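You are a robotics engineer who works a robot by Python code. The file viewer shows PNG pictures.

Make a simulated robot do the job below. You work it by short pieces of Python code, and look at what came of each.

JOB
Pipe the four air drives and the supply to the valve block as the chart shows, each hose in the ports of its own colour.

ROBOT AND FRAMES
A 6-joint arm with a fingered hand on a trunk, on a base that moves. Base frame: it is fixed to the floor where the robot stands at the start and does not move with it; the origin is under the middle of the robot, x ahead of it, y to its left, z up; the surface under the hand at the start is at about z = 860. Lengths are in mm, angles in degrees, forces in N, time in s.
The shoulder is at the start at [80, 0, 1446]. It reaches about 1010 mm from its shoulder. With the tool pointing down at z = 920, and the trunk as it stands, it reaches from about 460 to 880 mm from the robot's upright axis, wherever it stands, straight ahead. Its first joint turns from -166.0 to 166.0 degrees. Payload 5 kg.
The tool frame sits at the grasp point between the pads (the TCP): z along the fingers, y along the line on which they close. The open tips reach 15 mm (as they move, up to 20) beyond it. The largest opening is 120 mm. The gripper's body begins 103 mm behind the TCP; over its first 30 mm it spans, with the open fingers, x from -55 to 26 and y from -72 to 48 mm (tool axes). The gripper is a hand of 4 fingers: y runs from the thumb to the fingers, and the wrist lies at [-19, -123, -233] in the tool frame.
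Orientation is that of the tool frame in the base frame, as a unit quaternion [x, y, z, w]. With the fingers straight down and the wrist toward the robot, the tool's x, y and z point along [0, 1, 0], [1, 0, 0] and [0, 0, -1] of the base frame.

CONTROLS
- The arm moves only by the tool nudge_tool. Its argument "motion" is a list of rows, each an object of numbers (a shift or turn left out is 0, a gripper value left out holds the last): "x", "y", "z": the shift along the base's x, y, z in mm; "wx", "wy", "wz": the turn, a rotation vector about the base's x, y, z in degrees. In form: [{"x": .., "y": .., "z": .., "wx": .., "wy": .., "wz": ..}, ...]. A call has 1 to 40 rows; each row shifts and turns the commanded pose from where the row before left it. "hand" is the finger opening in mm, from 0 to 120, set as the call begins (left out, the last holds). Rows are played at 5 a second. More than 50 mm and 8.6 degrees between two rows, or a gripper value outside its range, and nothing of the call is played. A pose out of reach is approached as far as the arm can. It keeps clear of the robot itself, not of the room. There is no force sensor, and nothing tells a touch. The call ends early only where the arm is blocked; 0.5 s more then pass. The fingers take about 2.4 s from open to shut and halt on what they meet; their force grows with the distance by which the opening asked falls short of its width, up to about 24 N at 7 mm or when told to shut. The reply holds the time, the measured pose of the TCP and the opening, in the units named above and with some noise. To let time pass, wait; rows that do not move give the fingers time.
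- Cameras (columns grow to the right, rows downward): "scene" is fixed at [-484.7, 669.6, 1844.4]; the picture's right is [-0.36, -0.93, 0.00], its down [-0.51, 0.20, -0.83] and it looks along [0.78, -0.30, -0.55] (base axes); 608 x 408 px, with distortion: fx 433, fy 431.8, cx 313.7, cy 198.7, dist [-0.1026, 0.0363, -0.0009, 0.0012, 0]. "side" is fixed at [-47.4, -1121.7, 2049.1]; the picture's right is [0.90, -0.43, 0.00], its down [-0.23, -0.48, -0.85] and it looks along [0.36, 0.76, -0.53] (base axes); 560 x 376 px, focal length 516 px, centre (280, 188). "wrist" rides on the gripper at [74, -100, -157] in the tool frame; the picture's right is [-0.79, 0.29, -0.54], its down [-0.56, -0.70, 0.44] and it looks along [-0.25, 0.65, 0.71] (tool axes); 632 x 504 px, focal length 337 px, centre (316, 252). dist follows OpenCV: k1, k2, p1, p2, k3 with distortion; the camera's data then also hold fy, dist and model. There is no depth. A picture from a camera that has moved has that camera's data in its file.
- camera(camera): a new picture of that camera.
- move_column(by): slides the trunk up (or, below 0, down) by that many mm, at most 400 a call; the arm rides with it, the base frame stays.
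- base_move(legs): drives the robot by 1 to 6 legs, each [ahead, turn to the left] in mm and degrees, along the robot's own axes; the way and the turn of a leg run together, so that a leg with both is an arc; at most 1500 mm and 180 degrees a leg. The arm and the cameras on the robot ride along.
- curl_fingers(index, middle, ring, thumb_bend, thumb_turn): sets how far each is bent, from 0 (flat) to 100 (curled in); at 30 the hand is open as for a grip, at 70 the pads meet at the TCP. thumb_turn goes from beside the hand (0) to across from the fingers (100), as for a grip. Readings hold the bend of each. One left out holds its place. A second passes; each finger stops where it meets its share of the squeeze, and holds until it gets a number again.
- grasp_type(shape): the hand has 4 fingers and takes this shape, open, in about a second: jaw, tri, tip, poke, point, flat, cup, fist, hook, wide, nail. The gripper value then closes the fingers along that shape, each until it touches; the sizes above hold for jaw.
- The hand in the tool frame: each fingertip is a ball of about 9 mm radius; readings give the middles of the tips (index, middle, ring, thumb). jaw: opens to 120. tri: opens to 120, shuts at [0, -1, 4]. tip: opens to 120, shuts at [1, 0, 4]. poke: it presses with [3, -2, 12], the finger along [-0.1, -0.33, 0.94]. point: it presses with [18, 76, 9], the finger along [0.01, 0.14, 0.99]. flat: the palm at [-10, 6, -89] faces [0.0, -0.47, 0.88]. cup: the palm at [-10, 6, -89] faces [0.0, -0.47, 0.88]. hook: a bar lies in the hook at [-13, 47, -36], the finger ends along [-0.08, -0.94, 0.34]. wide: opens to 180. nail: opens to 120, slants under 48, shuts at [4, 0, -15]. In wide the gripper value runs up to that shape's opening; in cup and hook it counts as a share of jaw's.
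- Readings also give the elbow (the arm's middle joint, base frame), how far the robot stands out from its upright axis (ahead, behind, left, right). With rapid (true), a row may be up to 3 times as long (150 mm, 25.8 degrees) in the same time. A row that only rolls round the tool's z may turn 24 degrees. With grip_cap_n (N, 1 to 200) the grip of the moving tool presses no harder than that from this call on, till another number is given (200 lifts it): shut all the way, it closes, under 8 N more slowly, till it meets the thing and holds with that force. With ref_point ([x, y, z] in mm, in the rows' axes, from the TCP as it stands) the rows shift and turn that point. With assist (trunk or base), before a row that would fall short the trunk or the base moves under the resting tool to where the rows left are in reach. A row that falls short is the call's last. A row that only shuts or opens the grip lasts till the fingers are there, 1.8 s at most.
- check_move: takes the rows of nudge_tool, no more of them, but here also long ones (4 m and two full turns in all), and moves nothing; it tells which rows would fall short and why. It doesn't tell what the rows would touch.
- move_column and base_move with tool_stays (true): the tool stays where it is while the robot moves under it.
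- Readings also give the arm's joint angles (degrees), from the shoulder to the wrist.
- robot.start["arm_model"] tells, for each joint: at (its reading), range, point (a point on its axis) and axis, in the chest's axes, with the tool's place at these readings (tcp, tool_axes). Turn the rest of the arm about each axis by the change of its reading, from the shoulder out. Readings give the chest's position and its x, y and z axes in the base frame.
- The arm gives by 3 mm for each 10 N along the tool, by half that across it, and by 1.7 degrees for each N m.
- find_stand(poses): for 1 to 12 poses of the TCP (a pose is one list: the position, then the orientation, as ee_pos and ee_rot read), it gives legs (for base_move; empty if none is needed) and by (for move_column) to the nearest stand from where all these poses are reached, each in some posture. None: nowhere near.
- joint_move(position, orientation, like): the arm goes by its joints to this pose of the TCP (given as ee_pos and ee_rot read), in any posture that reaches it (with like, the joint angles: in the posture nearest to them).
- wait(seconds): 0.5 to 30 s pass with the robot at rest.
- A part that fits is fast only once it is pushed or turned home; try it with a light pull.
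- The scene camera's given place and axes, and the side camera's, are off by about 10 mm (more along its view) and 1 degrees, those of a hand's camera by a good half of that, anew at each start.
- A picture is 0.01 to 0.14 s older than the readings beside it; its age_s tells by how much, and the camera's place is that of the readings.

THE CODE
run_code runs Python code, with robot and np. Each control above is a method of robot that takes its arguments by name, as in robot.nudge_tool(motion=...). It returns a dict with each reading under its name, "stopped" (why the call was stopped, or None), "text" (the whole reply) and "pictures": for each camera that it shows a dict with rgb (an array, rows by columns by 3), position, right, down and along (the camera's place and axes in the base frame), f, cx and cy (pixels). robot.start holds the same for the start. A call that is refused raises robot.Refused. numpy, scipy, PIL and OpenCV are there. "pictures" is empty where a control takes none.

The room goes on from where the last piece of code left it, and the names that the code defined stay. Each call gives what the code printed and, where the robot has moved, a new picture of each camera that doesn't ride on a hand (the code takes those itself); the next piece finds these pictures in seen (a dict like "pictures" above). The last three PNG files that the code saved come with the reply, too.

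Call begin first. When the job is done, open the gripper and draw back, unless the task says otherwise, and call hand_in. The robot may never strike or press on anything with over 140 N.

Request:
begin()

```text
The code runs in /workdir/runs/start0.
t: 0.0
ee_pos: [712.7, 59.2, 1229.5]
ee_rot: [0.707, 0.707, 0.0, -0.001]
opening: 119.8
shape: jaw
bend: [30.0, 30.0, 30.0, 30.0, 97.0]
fingertips: [[8.2, 68.1, 3.3], [-14.0, 69.6, 4.8], [-36.6, 69.0, -0.3], [-0.5, -68.7, 1.7]]
joint angles: [-4.6, 44.6, 0.0, 106.6, -3.0, -114.3, 2.4]
elbow: [396.0, 24.2, 1183.8]
trunk travel left (down, up): [-725.0, 115.0]
robot x, y, heading: [-0.3, 0.6, -0.1]
stands out: [804.0, 296.0, 338.0, 338.0]
chest position: [0.1, -0.5, 1446.0]
chest axes: [[1.0, 0.0, -0.0001], [0.0, 1.0, 0.0], [0.0001, 0.0, 1.0]]
at 0 s; pictures: scene, side
```

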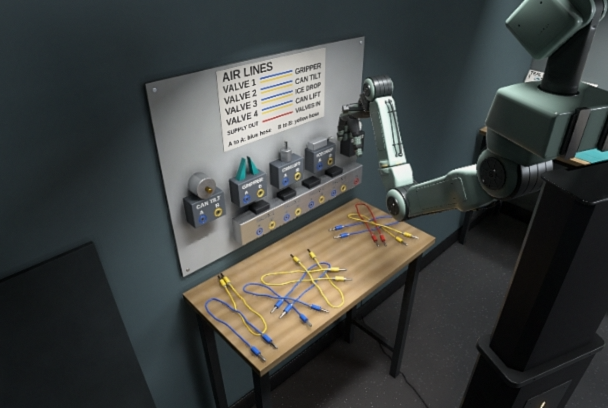

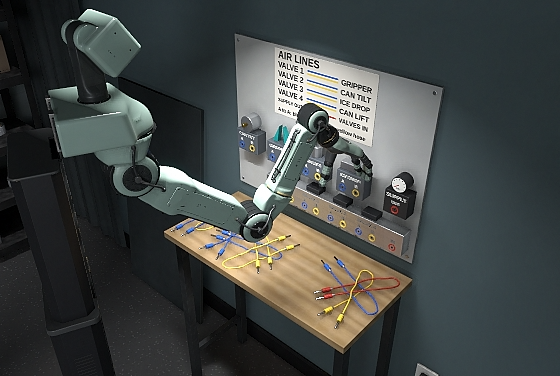

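```python
import json
from PIL import Image
s=robot.start
for k,v in s.items():
    if k!='pictures': print(k, v)
for c,p in s['pictures'].items():
    print(c,{k:v for k,v in p.items() if k!='rgb'})
r=robot.camera(camera='wrist')
print(r['text'])
p=r['pictures']['wrist']
print({k:v for k,v in p.items() if k!='rgb'})
Image.fromarray(p['rgb']).save('w.png')
for c in ['scene','side']:
    im=Image.fromarray(s['pictures'][c]['rgb']); im.resize((im.width*3,im.height*3),Image.LANCZOS).save(c+'.png')
import os; print(os.listdir('.'))
```

```text
stopped None
text t: 0.0
ee_pos: [712.7, 59.2, 1229.5]
ee_rot: [0.707, 0.707, 0.0, -0.001]
opening: 119.8
shape: jaw
bend: [30.0, 30.0, 30.0, 30.0, 97.0]
fingertips: [[8.2, 68.1, 3.3], [-14.0, 69.6, 4.8], [-36.6, 69.0, -0.3], [-0.5, -68.7, 1.7]]
joint angles: [-4.6, 44.6, 0.0, 106.6, -3.0, -114.3, 2.4]
elbow: [396.0, 24.2, 1183.8]
trunk travel left (down, up): [-725.0, 115.0]
robot x, y, heading: [-0.3, 0.6, -0.1]
stands out: [804.0, 296.0, 338.0, 338.0]
chest position: [0.1, -0.5, 1446.0]
chest axes: [[1.0, 0.0, -0.0001], [0.0, 1.0, 0.0], [0.0001, 0.0, 1.0]]
t 0.0
ee_pos [712.7, 59.2, 1229.5]
ee_rot [0.707, 0.707, 0.0, -0.001]
opening 119.8
shape jaw
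bend [30.0, 30.0, 30.0, 30.0, 97.0]
fingertips [[8.2, 68.1, 3.3], [-14.0, 69.6, 4.8], [-36.6, 69.0, -0.3], [-0.5, -68.7, 1.7]]
joint angles [-4.6, 44.6, 0.0, 106.6, -3.0, -114.3, 2.4]
elbow [396.0, 24.2, 1183.8]
trunk travel left (down, up) [-725.0, 115.0]
robot x, y, heading [-0.3, 0.6, -0.1]
stands out [804.0, 296.0, 338.0, 338.0]
chest position [0.1, -0.5, 1446.0]
chest axes [[1.0, 0.0, -0.0001], [0.0, 1.0, 0.0], [0.0001, 0.0, 1.0]]
arm_model {'at': [-4.55, 44.62, 0.0, 106.62, -3.0, -114.29, 2.39], 'range': [[-164.0, 164.0], [-66.0, 124.0], [0.0, 0.0], [2.0, 147.0], [-164.0, 164.0], [-115.0, 115.0], [-172.0, 172.0]], 'point': [[79.8, 0.0, 105.1], [79.8, 0.0, 0.1], [165.4, 6.8, -86.9], [392.4, 24.8, -262.5], [478.4, 31.7, -185.8], [589.2, 40.5, 16.9], [631.3, 40.5, -39.0]], 'axis': [[0.0001, 0.0, -1.0], [0.0793, -0.9968, 0.0], [0.0, 0.0, 0.0], [0.0793, -0.9968, 0.0], [0.4795, 0.0382, 0.8767], [0.0334, -0.9991, 0.0252], [0.6019, 0.0, -0.7986]], 'slides': [False, False, False, False, False, False, False], 'tcp': [712.1, 59.9, -216.1], 'tool_axes': [[-0.0001, 1.0, -0.0001], [1.0, 0.0001, 0.0001], [0.0001, -0.0001, -1.0]]}
scene {'position': array([-484.7,  669.6, 1844.4]), 'right': array([-0.3641, -0.9313,  0.    ]), 'down': array([-0.5145,  0.2012, -0.8336]), 'along': array([ 0.7764, -0.3036, -0.5524]), 'f': 433.0, 'cx': 313.7, 'cy': 198.7, 'fy': 431.8, 'dist': array([-0.1026,  0.0363, -0.0009,  0.0012,  0.    ]), 'model': 'radial', 'age_s': 0.045}
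wrist {'position': array([ 612.6,  136.3, 1386.3]), 'right': array([ 0.2879, -0.7887,  0.5432]), 'down': array([-0.6997, -0.5605, -0.443 ]), 'along': array([ 0.6538, -0.2525, -0.7132]), 'f': 336.6, 'cx': 316.0, 'cy': 252.0, 'age_s': 0.043}
side {'position': array([  -47.4, -1121.7,  2049.1]), 'right': array([ 0.904 , -0.4275,  0.    ]), 'down': array([-0.2282, -0.4827, -0.8455]), 'along': array([ 0.3615,  0.7644, -0.5339]), 'f': 516.5, 'cx': 280.0, 'cy': 188.0, 'age_s': 0.034}
taken
{'position': array([ 612.6,  136.3, 1386.3]), 'right': array([ 0.2879, -0.7887,  0.5432]), 'down': array([-0.6997, -0.5605, -0.443 ]), 'along': array([ 0.6538, -0.2525, -0.7132]), 'f': 336.6, 'cx': 316.0, 'cy': 252.0, 'age_s': 0.043}
['now.json', '.link', '.new', '.mark', 'scene.png', 'w.png', '.shown', 'printed.txt', 'pics', 'side.png']
at 0 s; pictures: w.png, scene.png, side.png
```

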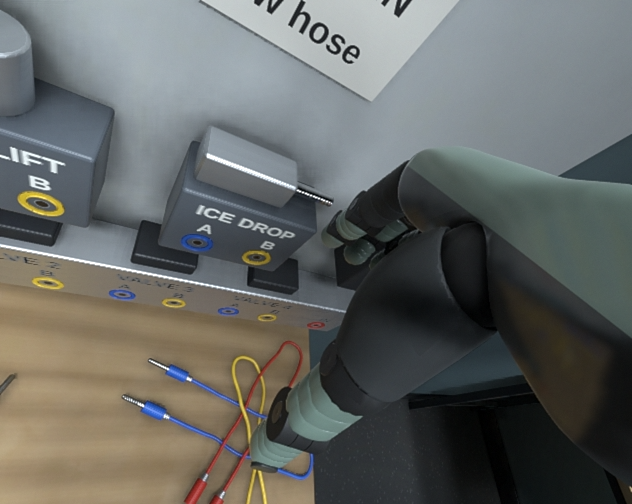

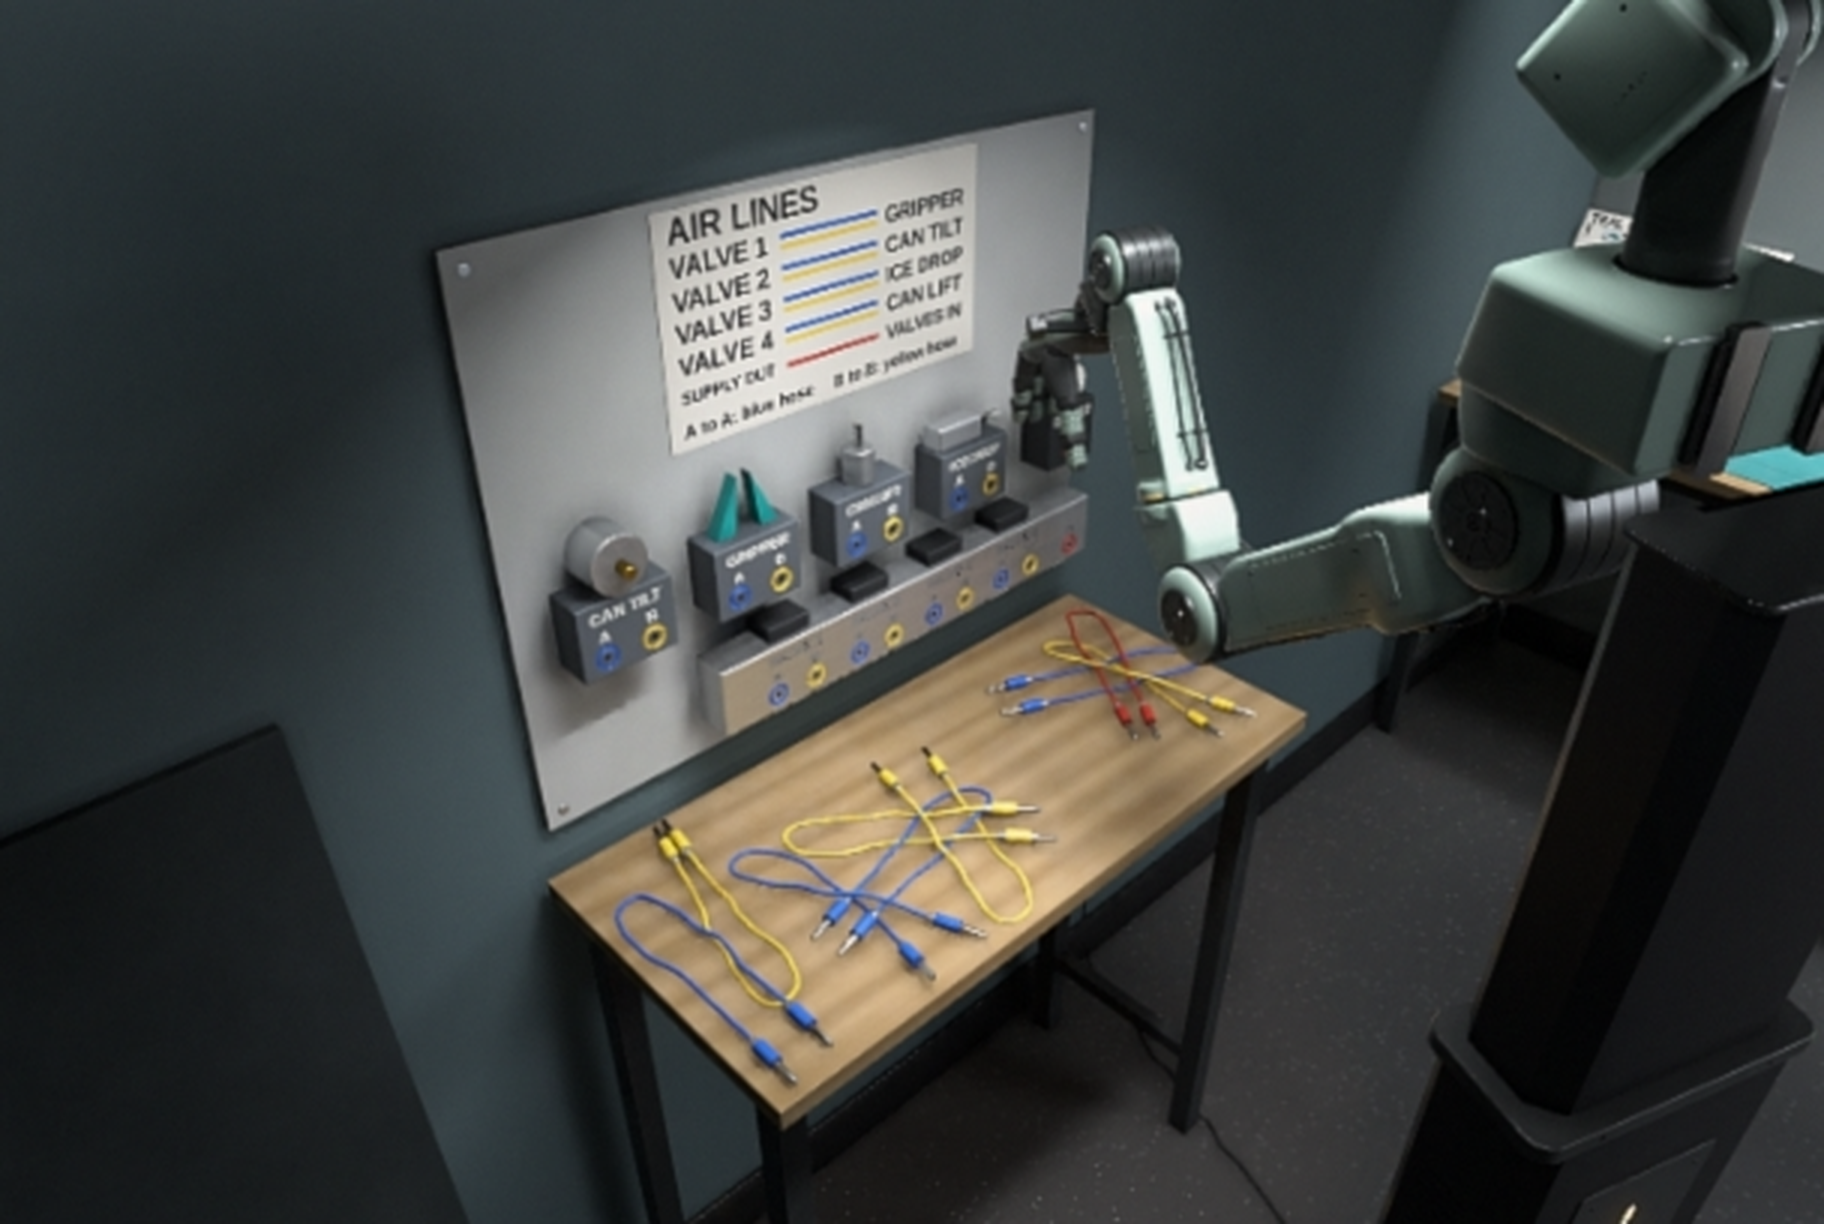

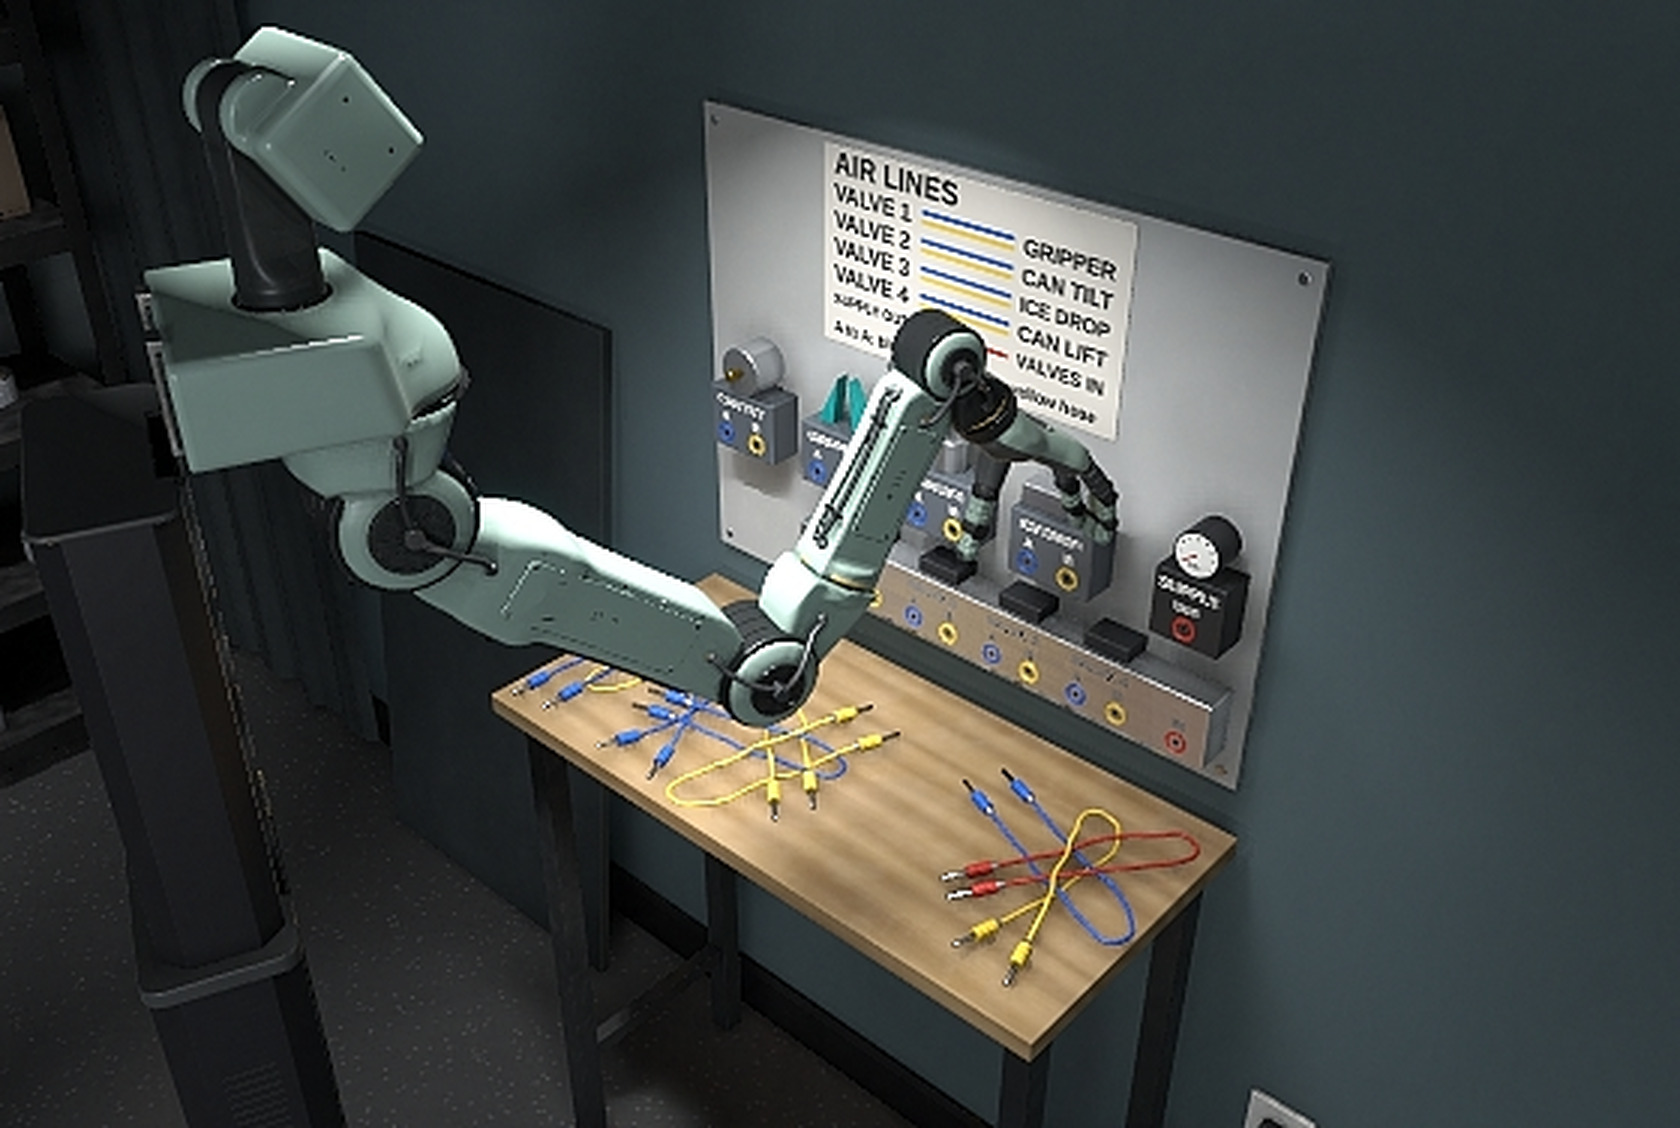

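```python
lib = r'''
import numpy as np, cv2, time, pickle
from PIL import Image, ImageDraw
from scipy.spatial.transform import Rotation as Rot
from scipy.optimize import least_squares
np.set_printoptions(precision=2, suppress=True, linewidth=150)
A=lambda *a: np.array(a[0] if len(a)==1 else a,float)
def unit(v):
    v=np.array(v,float); return v/np.linalg.norm(v)
def camK(p):
    return np.array([[p['f'],0,p['cx']],[0,p.get('fy',p['f']),p['cy']],[0,0,1.]])
def camR(p):
    return np.array([p['right'],p['down'],p['along']],float).T
def ray(p,uv):
    uv=np.array(uv,float)
    if 'dist' in p:
        xy=cv2.undistortPoints(uv.reshape(1,1,2),camK(p),np.array(p['dist'],float)).ravel()
    else:
        xy=(uv-[p['cx'],p['cy']])/p['f']
    return np.array(p['position'],float), unit(camR(p)@[xy[0],xy[1],1])
def proj(p,X):
    X=np.atleast_2d(np.array(X,float))
    c=(X-p['position'])@camR(p)
    d=np.array(p.get('dist',np.zeros(5)),float)
    uv,_=cv2.projectPoints(c,np.zeros(3),np.zeros(3),camK(p),d)
    return uv.reshape(-1,2).squeeze()
def tri(obs):
    M=np.zeros((3,3)); b=np.zeros(3); rs=[]
    for p,uv in obs:
        o,d=ray(p,uv); P=np.eye(3)-np.outer(d,d); M+=P; b+=P@o; rs.append((o,P))
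    X=np.linalg.solve(M,b)
    return X,[round(float(np.linalg.norm(P@(X-o))),1) for o,P in rs]
def onplane(p,uv,p0,n):
    o,d=ray(p,uv); n=np.array(n,float)
    return o+d*((np.array(p0,float)-o)@n)/(d@n)
def onz(p,uv,z): return onplane(p,uv,[0,0,z],[0,0,1])
def save(p,name,k=2,box=None,marks=None):
    im=Image.fromarray(p['rgb'] if isinstance(p,dict) else p)
    x0=y0=0
    if box is not None:
        box=[int(round(b)) for b in box]; im=im.crop(box); x0,y0=box[:2]
    im=im.resize((int(im.width*k),int(im.height*k)),Image.BICUBIC)
    if marks is not None:
        d=ImageDraw.Draw(im)
        for m in np.atleast_2d(marks):
            x=(m[0]-x0+.5)*k; y=(m[1]-y0+.5)*k
            d.line([x-5,y,x+5,y],fill=(255,0,255)); d.line([x,y-5,x,y+5],fill=(255,0,255))
    if name: im.save(name)
    return im
'''
open('lib.py','w').write(lib); exec(lib)
S0=robot.start['pictures']['scene']; D0=robot.start['pictures']['side']; W0=p
f3=lambda u,v:((u+.5)/3-.5,(v+.5)/3-.5)
pairs={'tiltA':((608,657),(727,431)),'tiltB':((655,636),(757,444)),'gripA':((740,596),(817,469)),'liftA':((856,543),(918,513)),'liftB':((893,528),(953,528)),
'iceA':((959,496),(1028,560)),'iceB':((991,484),(1067,577)),'v2A':((860,652),(913,615)),'v2B':((894,635),(948,632)),'v3A':((934,613),(991,653)),'v3B':((965,597),(1029,671)),'v4A':((1001,578),(1076,693)),'v4B':((1030,564),(1115,712)),'in':((1069,543),(1176,742)),
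'tabFL':((783,1118),(492,694)),'tabBL':((549,881),(712,574)),'tabFR':((1305,716),(1030,1046)),'tabBR':((1071,594),(1237,838)),
'panTL':((437,251),(705,100)),'panTR':((1094,110),(1330,262)),'panBL':((551,830),(721,541))}
for k,(a,b) in pairs.items():
    print(k,*tri([(S0,f3(*a)),(D0,f3(*b))]))
```

```text
tiltA [ 598.17  603.57 1094.88] [5.6, 5.6]
tiltB [ 619.76  552.71 1094.02] [6.3, 6.3]
gripA [ 660.79  454.3  1094.85] [7.3, 7.3]
liftA [ 726.39  304.3  1091.73] [8.5, 8.5]
liftB [ 746.14  253.57 1091.32] [10.1, 10.1]
iceA [ 789.88  153.84 1090.89] [10.2, 10.2]
iceB [ 810.41  103.93 1088.97] [12.0, 12.0]
v2A [724.09 306.26 941.6 ] [8.9, 8.9]
v2B [746.5  255.66 939.66] [9.7, 9.7]
v3A [772.37 193.38 940.08] [9.5, 9.5]
v3B [795.35 142.59 938.46] [10.2, 10.2]
v4A [822.31  81.24 937.68] [11.0, 11.0]
v4B [842.78  30.76 936.89] [12.0, 12.0]
in [875.75 -43.03 934.82] [12.0, 12.0]
tabFL [229.67 550.22 812.27] [7.7, 7.7]
tabBL [605.13 709.04 809.06] [3.1, 3.1]
tabFR [ 571.93 -243.85  796.41] [10.6, 10.6]
tabBR [947.62 -88.46 797.81] [13.8, 13.8]
panTL [ 620.01  682.95 1510.88] [4.2, 4.2]
panTR [ 945.27  -79.48 1501.04] [17.1, 17.1]
panBL [616.48 694.52 871.26] [3.2, 3.2]
at 0 s; pictures: none, as the robot has not moved
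```

```python
lib2 = r'''
AM=robot.start['arm_model']
Q0=np.array(AM['at']); QR=np.array(AM['range']); AXP=np.array(AM['point']); AXD=np.array(AM['axis'])
JI=[0,1,3,4,5,6]
def rodr(a,t):
    K=np.array([[0,-a[2],a[1]],[a[2],0,-a[0]],[-a[1],a[0],0]])
    return np.eye(3)+np.sin(t)*K+(1-np.cos(t))*K@K
def fk(q,chest=(0,0,1446.),CR=None,full=False):
    R=np.eye(3) if CR is None else np.array(CR); t=np.array(chest,float); pts=[];axs=[]
    for i in JI:
        pts.append(R@AXP[i]+t); a=AXD[i]/np.linalg.norm(AXD[i]); axs.append(R@a)
        Ri=rodr(a,np.radians(q[i]-Q0[i])); ti=AXP[i]-Ri@AXP[i]
        t=R@ti+t; R=R@Ri
    P=R@np.array(AM['tcp'])+t; RT=R@np.array(AM['tool_axes']).T
    if full: return P,RT,np.array(pts),np.array(axs)
    return P,RT
def ik(P,R,q,chest=(0,0,1446.),CR=None,it=60,clip=True):
    q=np.array(q,float)
    for _ in range(it):
        p,r,pts,axs=fk(q,chest,CR,True)
        e=np.r_[P-p,200*Rot.from_matrix(R@r.T).as_rotvec()]
        if np.linalg.norm(e)<0.05: break
        J=np.vstack([np.cross(axs,p-pts).T,200*axs.T])
        dq=np.degrees(J.T@np.linalg.solve(J@J.T+25*np.eye(6),e))
        m=np.abs(dq).max()
        if m>20: dq*=20/m
        q[JI]+=dq
        if clip: q=np.clip(q,QR[:,0],QR[:,1])
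    return q,np.linalg.norm(e)
def qmargin(q): return min(np.minimum(q-QR[:,0],QR[:,1]-q)[JI])
class St: pass
def upd(r):
    if 'ee_pos' in r:
        St.r=r; St.P=np.array(r['ee_pos'],float); St.R=Rot.from_quat(r['ee_rot']).as_matrix(); St.q=np.array(r['joint angles'],float)
        St.chest=np.array(r['chest position'],float); St.CR=np.array(r['chest axes'],float).T
    if r.get('stopped'): print('STOPPED:',r['stopped'])
    return r
def rows_to(P0,R0,P1,R1,step=30,astep=6):
    dv=np.degrees(Rot.from_matrix(R1@R0.T).as_rotvec()); dp=np.array(P1,float)-P0
    n=int(max(1,np.ceil(np.linalg.norm(dp)/step),np.ceil(np.linalg.norm(dv)/astep)))
    return [dict(x=float(dp[0]/n),y=float(dp[1]/n),z=float(dp[2]/n),wx=float(dv[0]/n),wy=float(dv[1]/n),wz=float(dv[2]/n)) for _ in range(n)]
def play(rows,**kw):
    for i in range(0,len(rows),40):
        r=upd(robot.nudge_tool(motion=rows[i:i+40],**kw))
        if r.get('stopped'): break
    return r
def goto(P,R=None,step=30,astep=6,**kw):
    R=St.R if R is None else R
    return play(rows_to(St.P,St.R,P,R,step,astep),**kw)
def shift(d,step=30,**kw):
    return play(rows_to(np.zeros(3),np.eye(3),np.array(d,float),np.eye(3),step),**kw)
def wpic():
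    r=robot.camera(camera='wrist'); return r['pictures']['wrist']
def brief():
    r=St.r; print('t',r['t'],'P',St.P,'q',St.q,'open',r['opening'],'chest',St.chest)
'''
open('lib2.py','w').write(lib2); exec(lib2)
upd(robot.start)
print(fk(St.q,St.chest))
r=shift([-100,0,-60]); print(r['text']); print(r['pictures'].keys())
r=upd(robot.grasp_type(shape='tip')); print(r['text'])
w=wpic(); save(w,'w.png',2)
r=play([{}],hand=16)
r=upd(robot.wait(seconds=2)); print(r['text'])
w=wpic(); save(w,'w2.png',2)
```

```text
(array([ 712.05,   59.95, 1229.55]), array([[-0.,  1., -0.],
       [ 1.,  0., -0.],
       [-0., -0., -1.]]))
t: 1.1
ee_pos: [689.0, 59.7, 1212.0]
ee_rot: [0.708, 0.706, 0.001, 0.002]
opening: 119.8
shape: jaw
bend: [30.0, 30.0, 30.0, 30.0, 97.0]
fingertips: [[8.2, 68.1, 3.3], [-14.0, 69.6, 4.8], [-36.6, 69.0, -0.3], [-0.5, -68.7, 1.7]]
joint angles: [-4.8, 40.6, 0.0, 111.8, -3.2, -115.2, 2.5]
elbow: [374.5, 23.0, 1160.8]
out of reach, approached as far as the arm can: row 2 (row 2: joint 5 at its end (1 is at the shoulder); short by 31.0 mm and 0.0 degrees)
joints allow a turn about the tool's z of: [0.0, -30.0]
trunk travel left (down, up): [-725.0, 115.0]
robot x, y, heading: [-0.3, 0.6, -0.1]
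stands out: [780.0, 296.0, 338.0, 338.0]
chest position: [-0.0, -0.5, 1446.0]
chest axes: [[1.0, 0.0, -0.0001], [0.0, 1.0, 0.0], [0.0001, 0.0, 1.0]]
dict_keys([])
t: 1.9
ee_pos: [689.1, 59.7, 1212.2]
ee_rot: [0.708, 0.706, 0.001, 0.002]
opening: 116.0
shape: tip
bend: [32.0, 92.0, 92.0, 30.0, 97.0]
fingertips: [[-0.4, 63.6, 5.2], [-11.7, -3.7, -53.2], [-33.1, -8.6, -59.6], [0.2, -70.4, 1.0]]
joint angles: [-4.8, 40.6, 0.0, 111.8, -3.3, -115.2, 2.5]
elbow: [374.5, 23.0, 1160.8]
trunk travel left (down, up): [-725.0, 115.0]
robot x, y, heading: [-0.3, 0.6, -0.1]
stands out: [764.0, 296.0, 338.0, 338.0]
chest position: [0.1, -0.5, 1446.0]
chest axes: [[1.0, 0.0, -0.0001], [0.0, 1.0, 0.0], [0.0001, 0.0, 1.0]]
t: 6.5
ee_pos: [689.1, 59.7, 1212.1]
ee_rot: [0.708, 0.706, 0.001, 0.002]
opening: 13.3
shape: tip
bend: [64.0, 93.0, 95.0, 66.0, 100.0]
fingertips: [[2.6, 16.9, 4.7], [-11.0, -4.1, -55.5], [-32.3, -7.7, -64.9], [-0.4, -17.9, 4.1]]
joint angles: [-4.8, 40.6, 0.0, 111.8, -3.2, -115.2, 2.5]
elbow: [374.5, 23.0, 1160.8]
trunk travel left (down, up): [-725.0, 115.0]
robot x, y, heading: [-0.3, 0.6, -0.1]
stands out: [739.0, 296.0, 338.0, 338.0]
chest position: [-0.0, -0.5, 1446.0]
chest axes: [[1.0, 0.0, -0.0001], [0.0, 1.0, 0.0], [0.0001, 0.0, 1.0]]
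at 6 s; pictures: scene, side, w.png, w2.png
```

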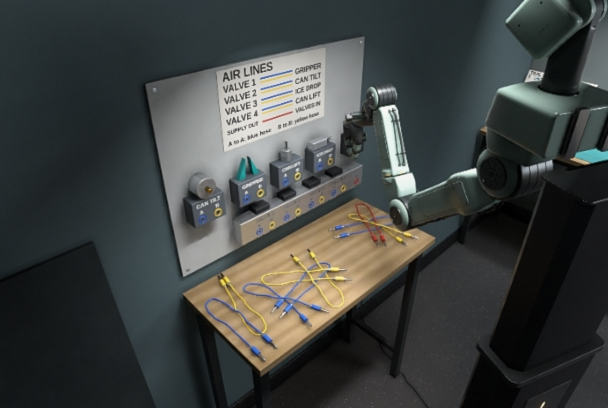

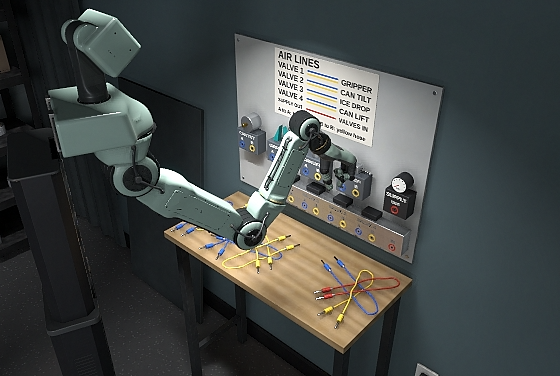

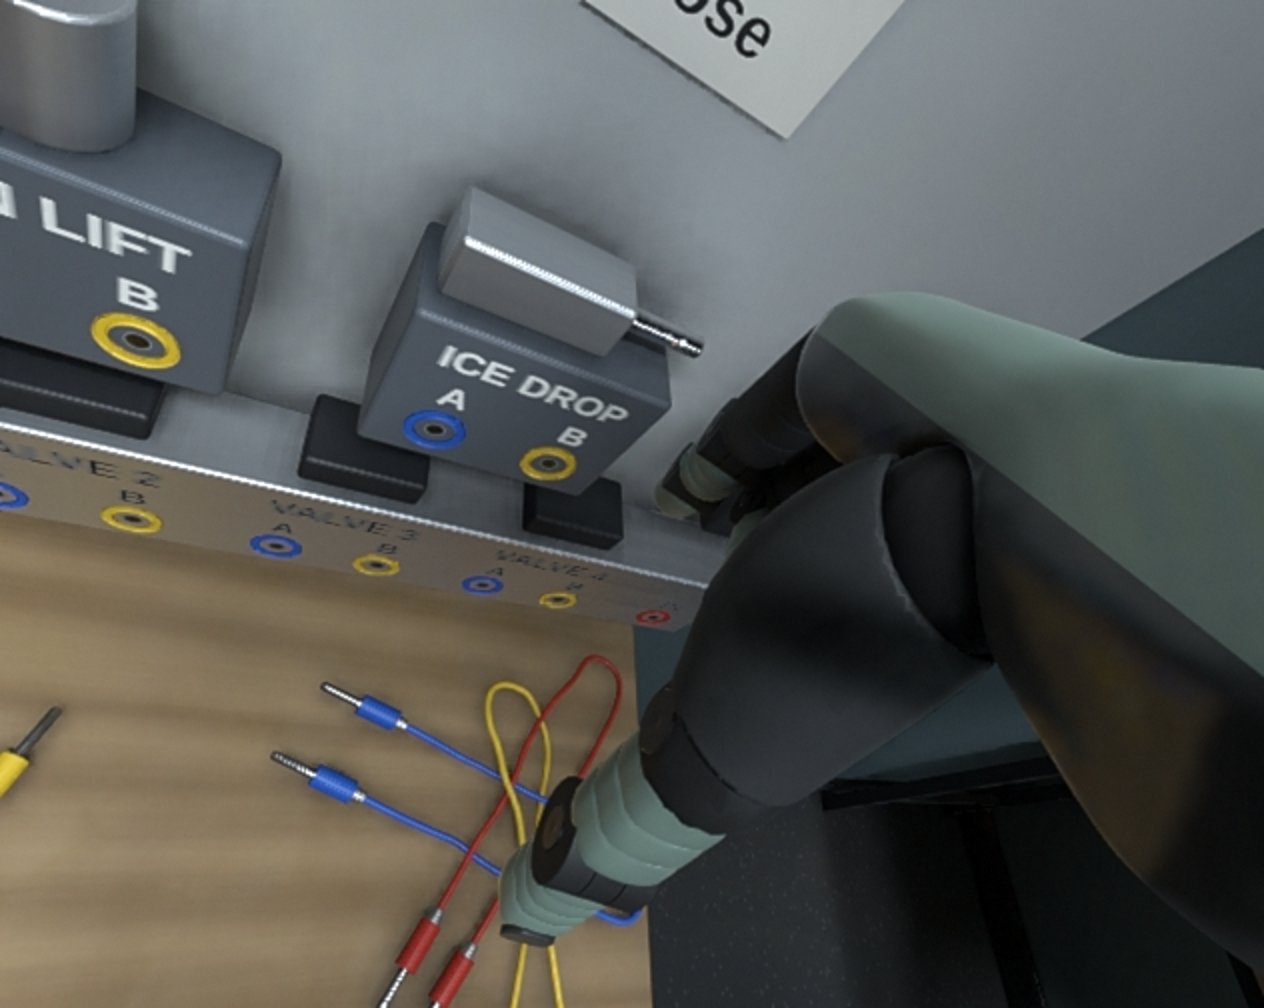

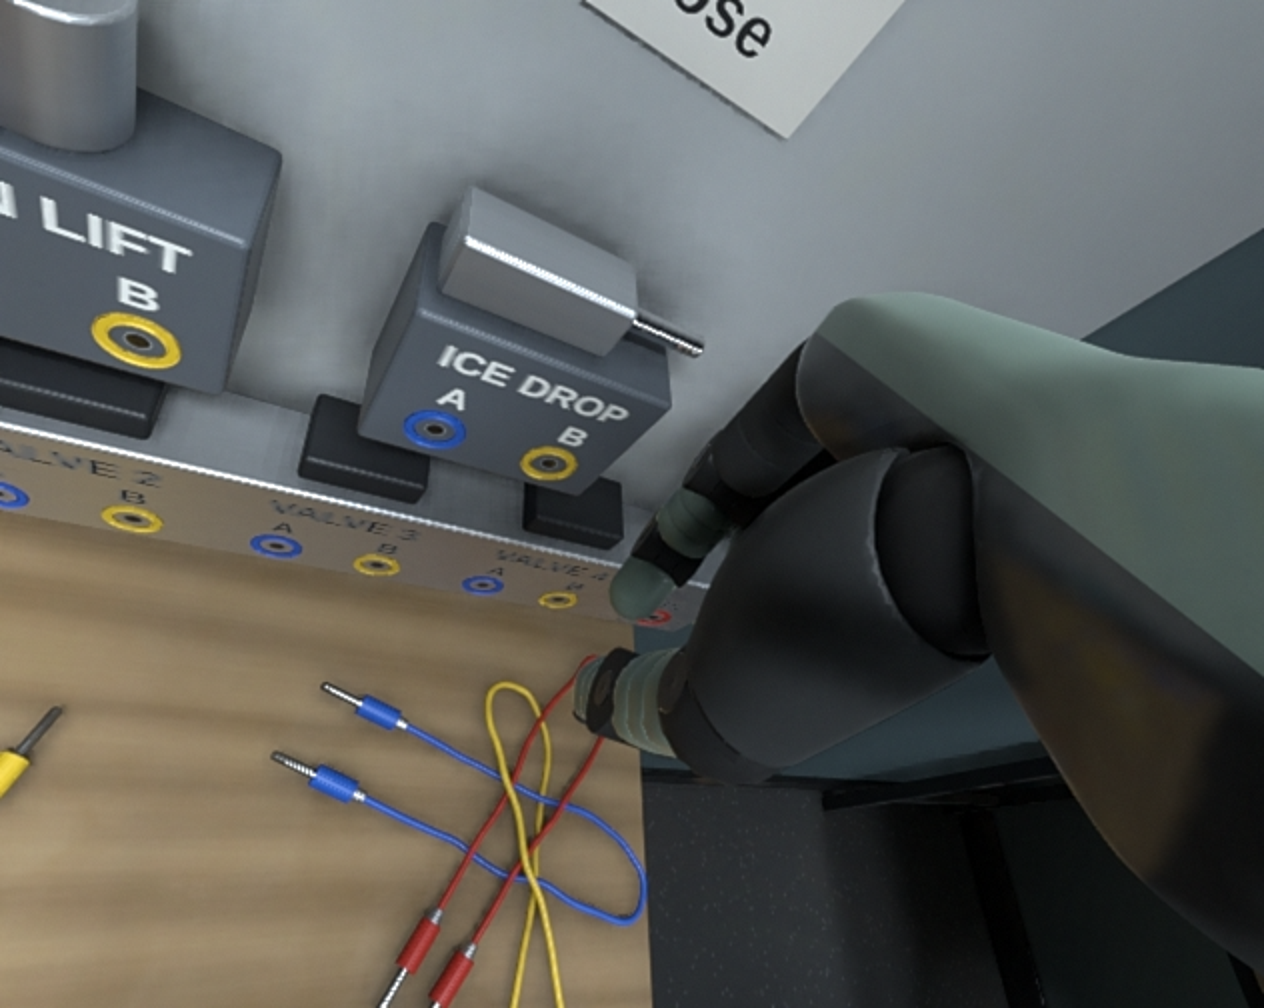

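```python
lib3 = r'''
K3=A(0,0,1)
class Wd: pass
Wd.n=unit([0.918,0.397,0]); Wd.u=np.cross(K3,Wd.n); Wd.face=785.; Wd.zt=850.; Wd.wall=836.
def W(n,u,z): return Wd.n*n+Wd.u*u+K3*z
def toW(P): return np.array(P,float)@np.array([Wd.n,Wd.u,K3]).T
CAMP=A(74,-100,-157)
CAMR=Rot.from_quat(robot.start['ee_rot']).as_matrix().T@camR(robot.start['pictures']['wrist'])
HS=[((0,0,0),14),((0,28,-20),14),((0,-28,-20),16),((5,50,-65),20),((-36,48,-65),18),((-36,30,-28),11),((-14,30,-26),11),((0,-45,-60),24),((0,-45,-100),30),((-15,0,-110),42),((-15,-40,-135),42),((-19,-81,-177),45),((-19,-123,-233),58),((74,-100,-157),25),((40,-90,-165),22)]
HSP=np.array([h[0] for h in HS],float); HSR=np.array([h[1] for h in HS],float)
def boxd(X,lo,hi):
    d=np.maximum(np.array(lo)-X,X-np.array(hi))
    return np.linalg.norm(np.maximum(d,0),axis=1)+np.minimum(d.max(axis=1),0)
def clear(q,chest=None,CR=None,skip=0,det=False):
    chest=St.chest if chest is None else chest; CR=St.CR if CR is None else CR
    P,R,pts,ax=fk(q,chest,CR,True)
    X=[P+HSP[skip:]@R.T]; rr=[HSR[skip:]]
    for a,b,r in [(pts[1],pts[2],70),(pts[2],pts[4],62)]:
        t=np.linspace(0,1,8)[:,None]; X.append(a+(b-a)*t); rr.append(np.full(8,r))
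    X=toW(np.vstack(X)); rr=np.concatenate(rr)
    d=np.array([boxd(X,[420,-465,0],[900,425,Wd.zt]),Wd.wall-X[:,0],boxd(X,[Wd.face-5,-430,Wd.zt+80],[900,370,Wd.zt+440])])-rr
    if det: return d
    return d.min()
SEEDS=[[0,50,0,90,a,b,c] for a,b,c in [(0,-70,0),(60,-70,-60),(-60,-70,60),(110,-70,-100),(-110,-70,100),(60,-70,100),(-60,-70,-100),(0,-70,150),(0,-70,-150)]]
def iks(P,R,chest=None,flip=False):
    chest=St.chest if chest is None else chest
    out=[]
    sd=[St.q]+SEEDS+([[0,50,0,90,a,70,c] for a in(-120,0,120) for c in (-120,0,120)] if flip else [])
    for s in sd:
        q,e=ik(P,R,s,chest,St.CR)
        if e<0.5 and not any(np.abs(q-o).max()<2 for o in out): out.append(q)
    return out
def jrows(qs,chest=None):
    chest=St.chest if chest is None else chest
    rows=[]; P0,R0=St.P,St.R
    # model offset is blended out
    Pm,Rm=fk(St.q,chest,St.CR); off=P0-Pm
    qa=St.q; cl=1e9
    for qb in qs:
        n=1
        while True:
            L=[fk(qa+(qb-qa)*t,chest,St.CR) for t in np.linspace(0,1,n+1)]
            if max(np.linalg.norm(L[i+1][0]-L[i][0])/32+0 for i in range(n))<1 and max(np.degrees(Rot.from_matrix(L[i+1][1]@L[i][1].T).magnitude()) for i in range(n))<7 and np.abs(qb-qa).max()/n<9: break
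            n+=1
        for t,(p,r) in zip(np.linspace(0,1,n+1)[1:],L[1:]):
            rows+=rows_to(P0,R0,p+off,r,49,8.5); P0,R0=p+off,r
            cl=min(cl,clear(qa+(qb-qa)*t,chest))
        qa=qb
    return rows,cl
def jgo(qs,minc=15,**kw):
    if np.ndim(qs)==1: qs=[qs]
    rows,cl=jrows([np.array(q) for q in qs])
    if cl<minc: raise Exception('clearance %.0f'%cl)
    r=play(rows,**kw)
    if 'out of reach' in r['text']: print([l for l in r['text'].split('\n') if 'reach' in l])
    return r
def lookR(along,roll):
    a=unit(along); ref=-K3 if abs(a[2])<0.9 else -Wd.n
    d=unit(ref-a*(ref@a)); rt=np.cross(d,a)
    return rodr(a,np.radians(roll))@np.array([rt,d,a]).T@CAMR.T
def lookpose(C,T,roll):
    R=lookR(np.array(T)-C,roll); return C-R@CAMP,R
def bestlook(C,T,rolls=range(-180,180,15),qref=None):
    best=None; qref=St.q if qref is None else qref
    for ro in rolls:
        P,R=lookpose(C,T,ro); q,e=ik(P,R,qref,St.chest,St.CR)
        if e>0.5: continue
        c=clear(q); m=qmargin(q)
        if c<30 or m<3 or abs(q[5])<15: continue
        sc=np.abs(q-qref).max()-min(m,20)*2-min(c,80)*.5
        if best is None or sc<best[0]: best=(sc,ro,q,c,m)
    return best
'''
open('lib3.py','w').write(lib3); exec(lib3)
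print(clear(St.q))
qref=St.q
for C,T in [((560,250,1250),(788,250,1080)),((540,100,1200),(788,100,1050)),((540,-100,1200),(788,-100,1050)),((540,-280,1200),(788,-280,1050)),
            ((560,280,1200),(620,280,850)),((560,80,1200),(620,80,850)),((560,-280,1200),(620,-280,850))]:
    b=bestlook(W(*C),W(*T),qref=qref); print(C,b)
    if b: qref=b[2]
```

```text
57.13256088100184
(560, 250, 1250) (np.float64(-16.293036082099448), -15, array([-44.03,  22.56,   0.  , 107.23,  -1.07, -75.11,  32.2 ]), np.float64(32.758362658699184), np.float64(39.77159380011872))
(540, 100, 1200) (np.float64(-48.58679936931347), 0, array([-26.7 ,   8.8 ,   0.  , 112.62,  14.32, -59.04,  29.33]), np.float64(51.81973388373342), np.float64(34.382083919018925))
(540, -100, 1200) (np.float64(-52.44381041003146), 45, array([ -5.69,   3.8 ,   0.  , 108.74,  34.69, -47.36,  49.76]), np.float64(66.92306918997815), np.float64(38.25998066603006))
(540, -280, 1200) (np.float64(-56.70299313797197), 75, array([  9.89,   9.85,   0.  ,  99.26,  45.9 , -47.74,  65.06]), np.float64(64.5530234116012), np.float64(47.74473083695838))
(560, 280, 1200) (np.float64(-3.8720486735258675), 15, array([ -50.73,   19.  ,    0.  ,  105.5 ,    4.41, -102.75,   77.7 ]), np.float64(130.17517128343877), np.float64(12.246677018391722))
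(560, 80, 1200) (np.float64(-43.73567291859979), 45, array([ -32.38,    7.74,    0.  ,  120.46,    4.45, -103.96,   90.04]), np.float64(127.3307228212417), np.float64(11.042598315356784))
(560, -280, 1200) (np.float64(-31.5595024611454), 105, array([   2.43,   13.22,    0.  ,  113.08,    3.11, -101.81,  115.88]), np.float64(129.55344269899774), np.float64(13.186181635937103))
at 6 s; pictures: none, as the robot has not moved
```

```python
PICS=[]
def snap(tag=''):
    r=upd(robot.wait(seconds=0.5)); w=wpic(); w['P']=St.P.copy(); w['R']=St.R.copy(); w['tag']=tag; w['q']=St.q.copy(); PICS.append(w); return w
def look(C,T,tag='',**kw):
    b=bestlook(W(*C),W(*T),**kw); jgo(b[2]); return snap(tag)
def sheet(ims,name,cols=2):
    w=max(i.width for i in ims); h=max(i.height for i in ims); rows=(len(ims)+cols-1)//cols
    S=Image.new('RGB',(w*cols,h*rows))
    for k,i in enumerate(ims): S.paste(i,((k%cols)*w,(k//cols)*h))
    S.save(name)
ws=[]
for C,T in [((550,250,1250),(788,250,1080)),((540,100,1200),(788,100,1050)),((540,-100,1200),(788,-100,1050)),((540,-280,1200),(788,-280,1050))]:
    ws.append(look(C,T,'panel')); brief()
sheet([save(w,None,1.4) for w in ws],'a.png')
```

```text
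Traceback (most recent call last):
  File "code5", line 14, in <module>
    ws.append(look(C,T,'panel')); brief()
              ~~~~^^^^^^^^^^^^^
  File "code5", line 6, in look
    b=bestlook(W(*C),W(*T),**kw); jgo(b[2]); return snap(tag)
                                  ~~~^^^^^^
Exception: clearance -0
at 6 s; pictures: none, as the robot has not moved
```

```python
lib4=r'''
PICS=[]
def snap(tag=''):
    r=upd(robot.wait(seconds=0.5)); w=wpic(); w['P']=St.P.copy(); w['R']=St.R.copy(); w['tag']=tag; w['q']=St.q.copy(); PICS.append(w); return w
def sheet(ims,name,cols=2):
    w=max(i.width for i in ims); h=max(i.height for i in ims); rows=(len(ims)+cols-1)//cols
    S=Image.new('RGB',(w*cols,h*rows))
    for k,i in enumerate(ims): S.paste(i,((k%cols)*w,(k//cols)*h))
    S.save(name)
def pathclear(qs,n=14):
    return min(clear(a+(b-a)*t) for a,b in zip(qs[:-1],qs[1:]) for t in np.linspace(0,1,n)[1:])
def plan(qb,minc=30):
    qa=St.q; minc=min(minc,clear(qa)-3,clear(qb)-3)
    if pathclear([qa,qb])>=minc: return [qb]
    rg=np.random.default_rng(0); best=None
    for k in range(250):
        s=4+k*0.12
        v=qa+(qb-qa)*rg.uniform(.25,.75); d=rg.normal(size=7)*s; d[2]=0; v=np.clip(v+d,QR[:,0]+3*(QR[:,0]<0)+3*(QR[:,0]>0),QR[:,1]-3*(QR[:,1]>0))
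        if v[5]*qa[5]<0 and qa[5]*qb[5]>0 or abs(v[5])<15 or clear(v)<minc: continue
        if pathclear([qa,v,qb])>=minc: return [v,qb]
    raise Exception('no path')
def pgo(qb,minc=30,**kw): return jgo(plan(qb,minc),minc=-1e9,**kw)
def look(C,T,tag='',**kw):
    b=bestlook(W(*C),W(*T),**kw); pgo(b[2]); return snap(tag)
'''
open('lib4.py','w').write(lib4); exec(lib4)
ws=[]
for C,T in [((540,250,1250),(788,250,1080)),((540,100,1200),(788,100,1050)),((540,-100,1200),(788,-100,1050)),((540,-280,1200),(788,-280,1050))]:
    ws.append(look(C,T,'panel')); brief()
sheet([save(w,None,1.4) for w in ws],'a.png')
```

```text
t 11.5 P [ 531.9  487.7 1105.7] q [-44.7  20.4   0.  110.5  -2.1 -74.   31.9] open 13.2 chest [   0.1   -0.4 1446. ]
t 13.5 P [ 590.5  363.6 1062.5] q [-26.5   8.8   0.  112.6  14.7 -59.1  29.1] open 13.2 chest [  -0.1   -0.5 1446. ]
t 15.9 P [ 662.2  209.1 1071.6] q [ -5.7   3.5   0.  108.9  34.6 -47.   49.8] open 13.2 chest [  -0.    -0.3 1446. ]
t 18.0 P [ 738.9   59.8 1087.8] q [  9.8   9.5   0.   99.5  45.8 -47.6  65.3] open 13.2 chest [   0.1   -0.7 1446. ]
at 18 s; pictures: scene, side, a.png
```

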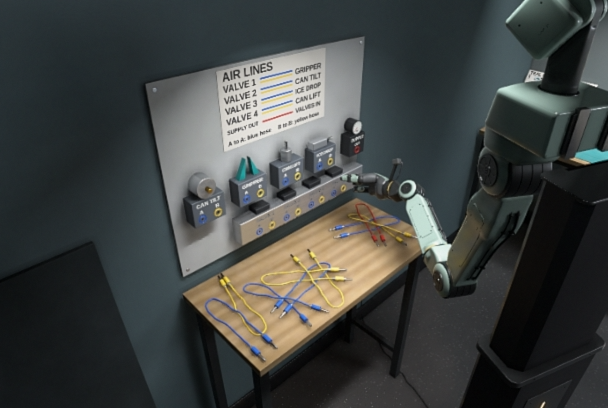

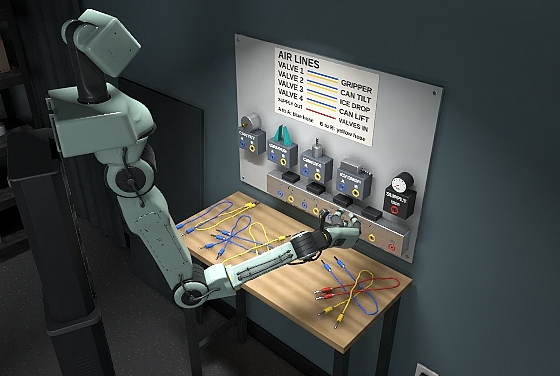

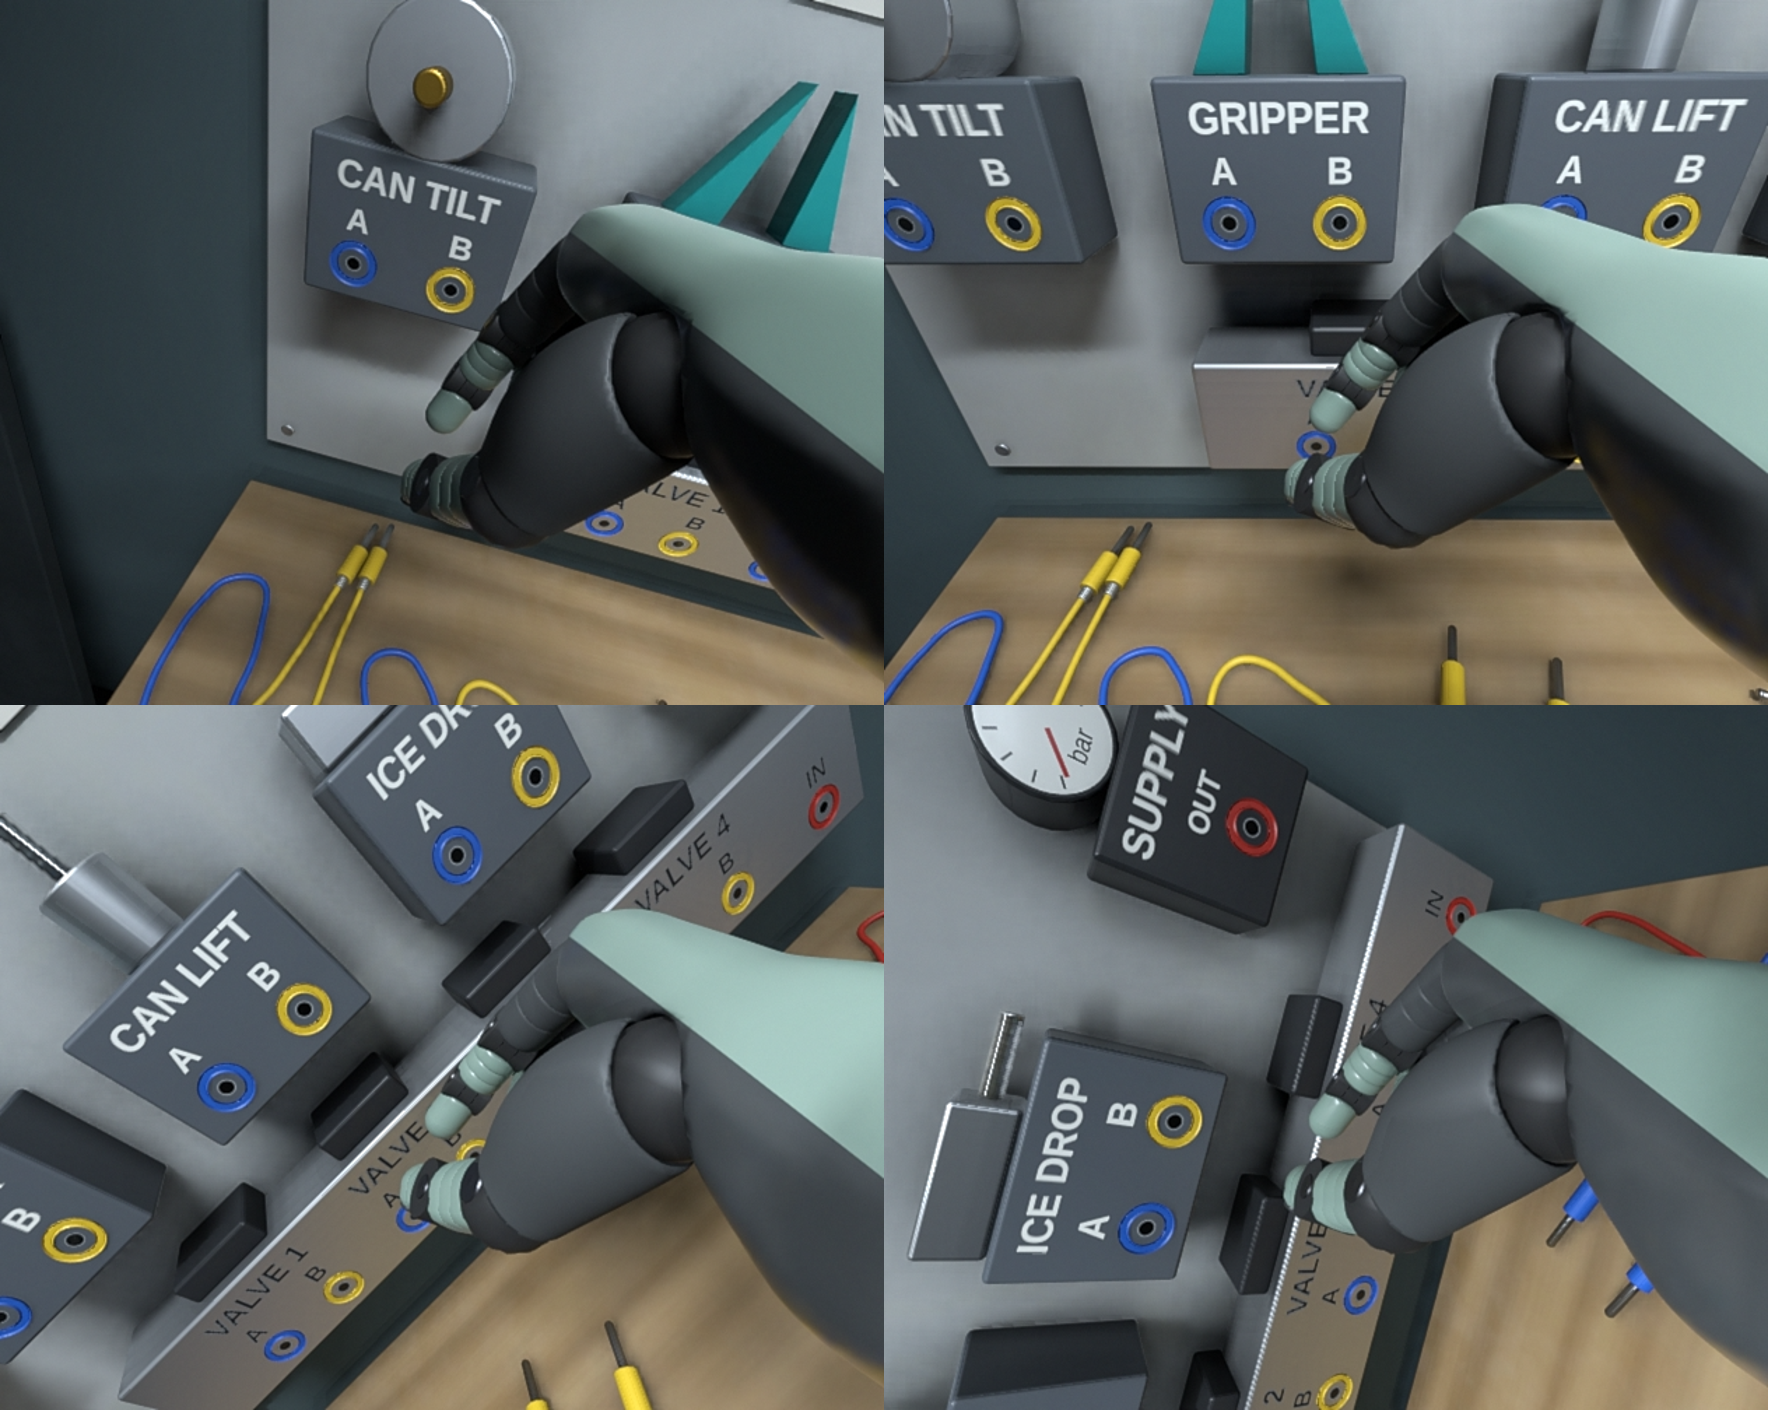

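```python
ws=[]
for C,T,ro in [((560,-300,1150),(788,-330,930),[15,30]),((560,-200,1130),(788,-200,900),[0,15]),((560,-50,1130),(788,-80,900),[0,-15]),((560,80,1130),(788,30,900),[-15,-30]),((570,330,1180),(788,150,1000),[-30,-45]),((580,150,1250),(788,-50,1000),[15,30])]:
    try:
        ws.append(look(C,T,'panel',rolls=ro)); brief()
    except Exception as e: print(C,e)
sheet([save(w,None,1) for w in ws],'a.png',3)
ws=[]
for C,T in [((560,280,1200),(600,250,850)),((560,80,1200),(600,60,850)),((560,-280,1200),(600,-280,850))]:
    ws.append(look(C,T,'table')); brief()
sheet([save(w,None,1.4) for w in ws],'b.png')
```

```text
t 20.3 P [741.2  -0.4 989.7] q [ 17.   19.5   0.   85.   42.6 -64.2  22.2] open 13.2 chest [  -0.    -0.7 1446. ]
t 21.9 P [689.5  91.  963.2] q [  9.4  16.    0.   89.5  41.4 -69.6   9. ] open 13.2 chest [   0.5    0.9 1446. ]
t 23.9 P [637.9 205.1 962.7] q [ -7.4   8.8   0.  102.8  23.5 -66.7  19.5] open 13.2 chest [   1.     0.6 1446. ]
t 25.7 P [596.8 305.3 962.9] q [-24.5   9.3   0.  105.3   6.4 -67.8  26.7] open 13.2 chest [  -0.5   -0.3 1447. ]
t 28.4 P [ 526.9  466.4 1044.4] q [-59.   21.8   0.   99.  -43.2 -84.7  61.2] open 13.2 chest [  -0.5   -0.2 1447. ]
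t 30.8 P [ 591.8  334.6 1091.8] q [-46.5  12.7   0.  114.6 -41.5 -84.   97.8] open 13.2 chest [  -0.7   -0.2 1447. ]
t 33.6 P [398.2 497.9 998.2] q [ -61.3   19.1    0.   104.9  -13.7 -106.4  125.5] open 13.2 chest [   0.5    0.5 1445.9]
t 36.0 P [ 488.1  329.2 1003.1] q [ -44.7    9.8    0.   118.4  -14.9 -109.2  138.3] open 13.2 chest [   0.4    0.2 1445.9]
t 39.3 P [ 647.2   17.  1008.4] q [  -1.8   15.     0.   112.4   -4.3 -106.9  131.9] open 13.2 chest [   0.4    0.1 1445.9]
at 39 s; pictures: scene, side, a.png, b.png
```

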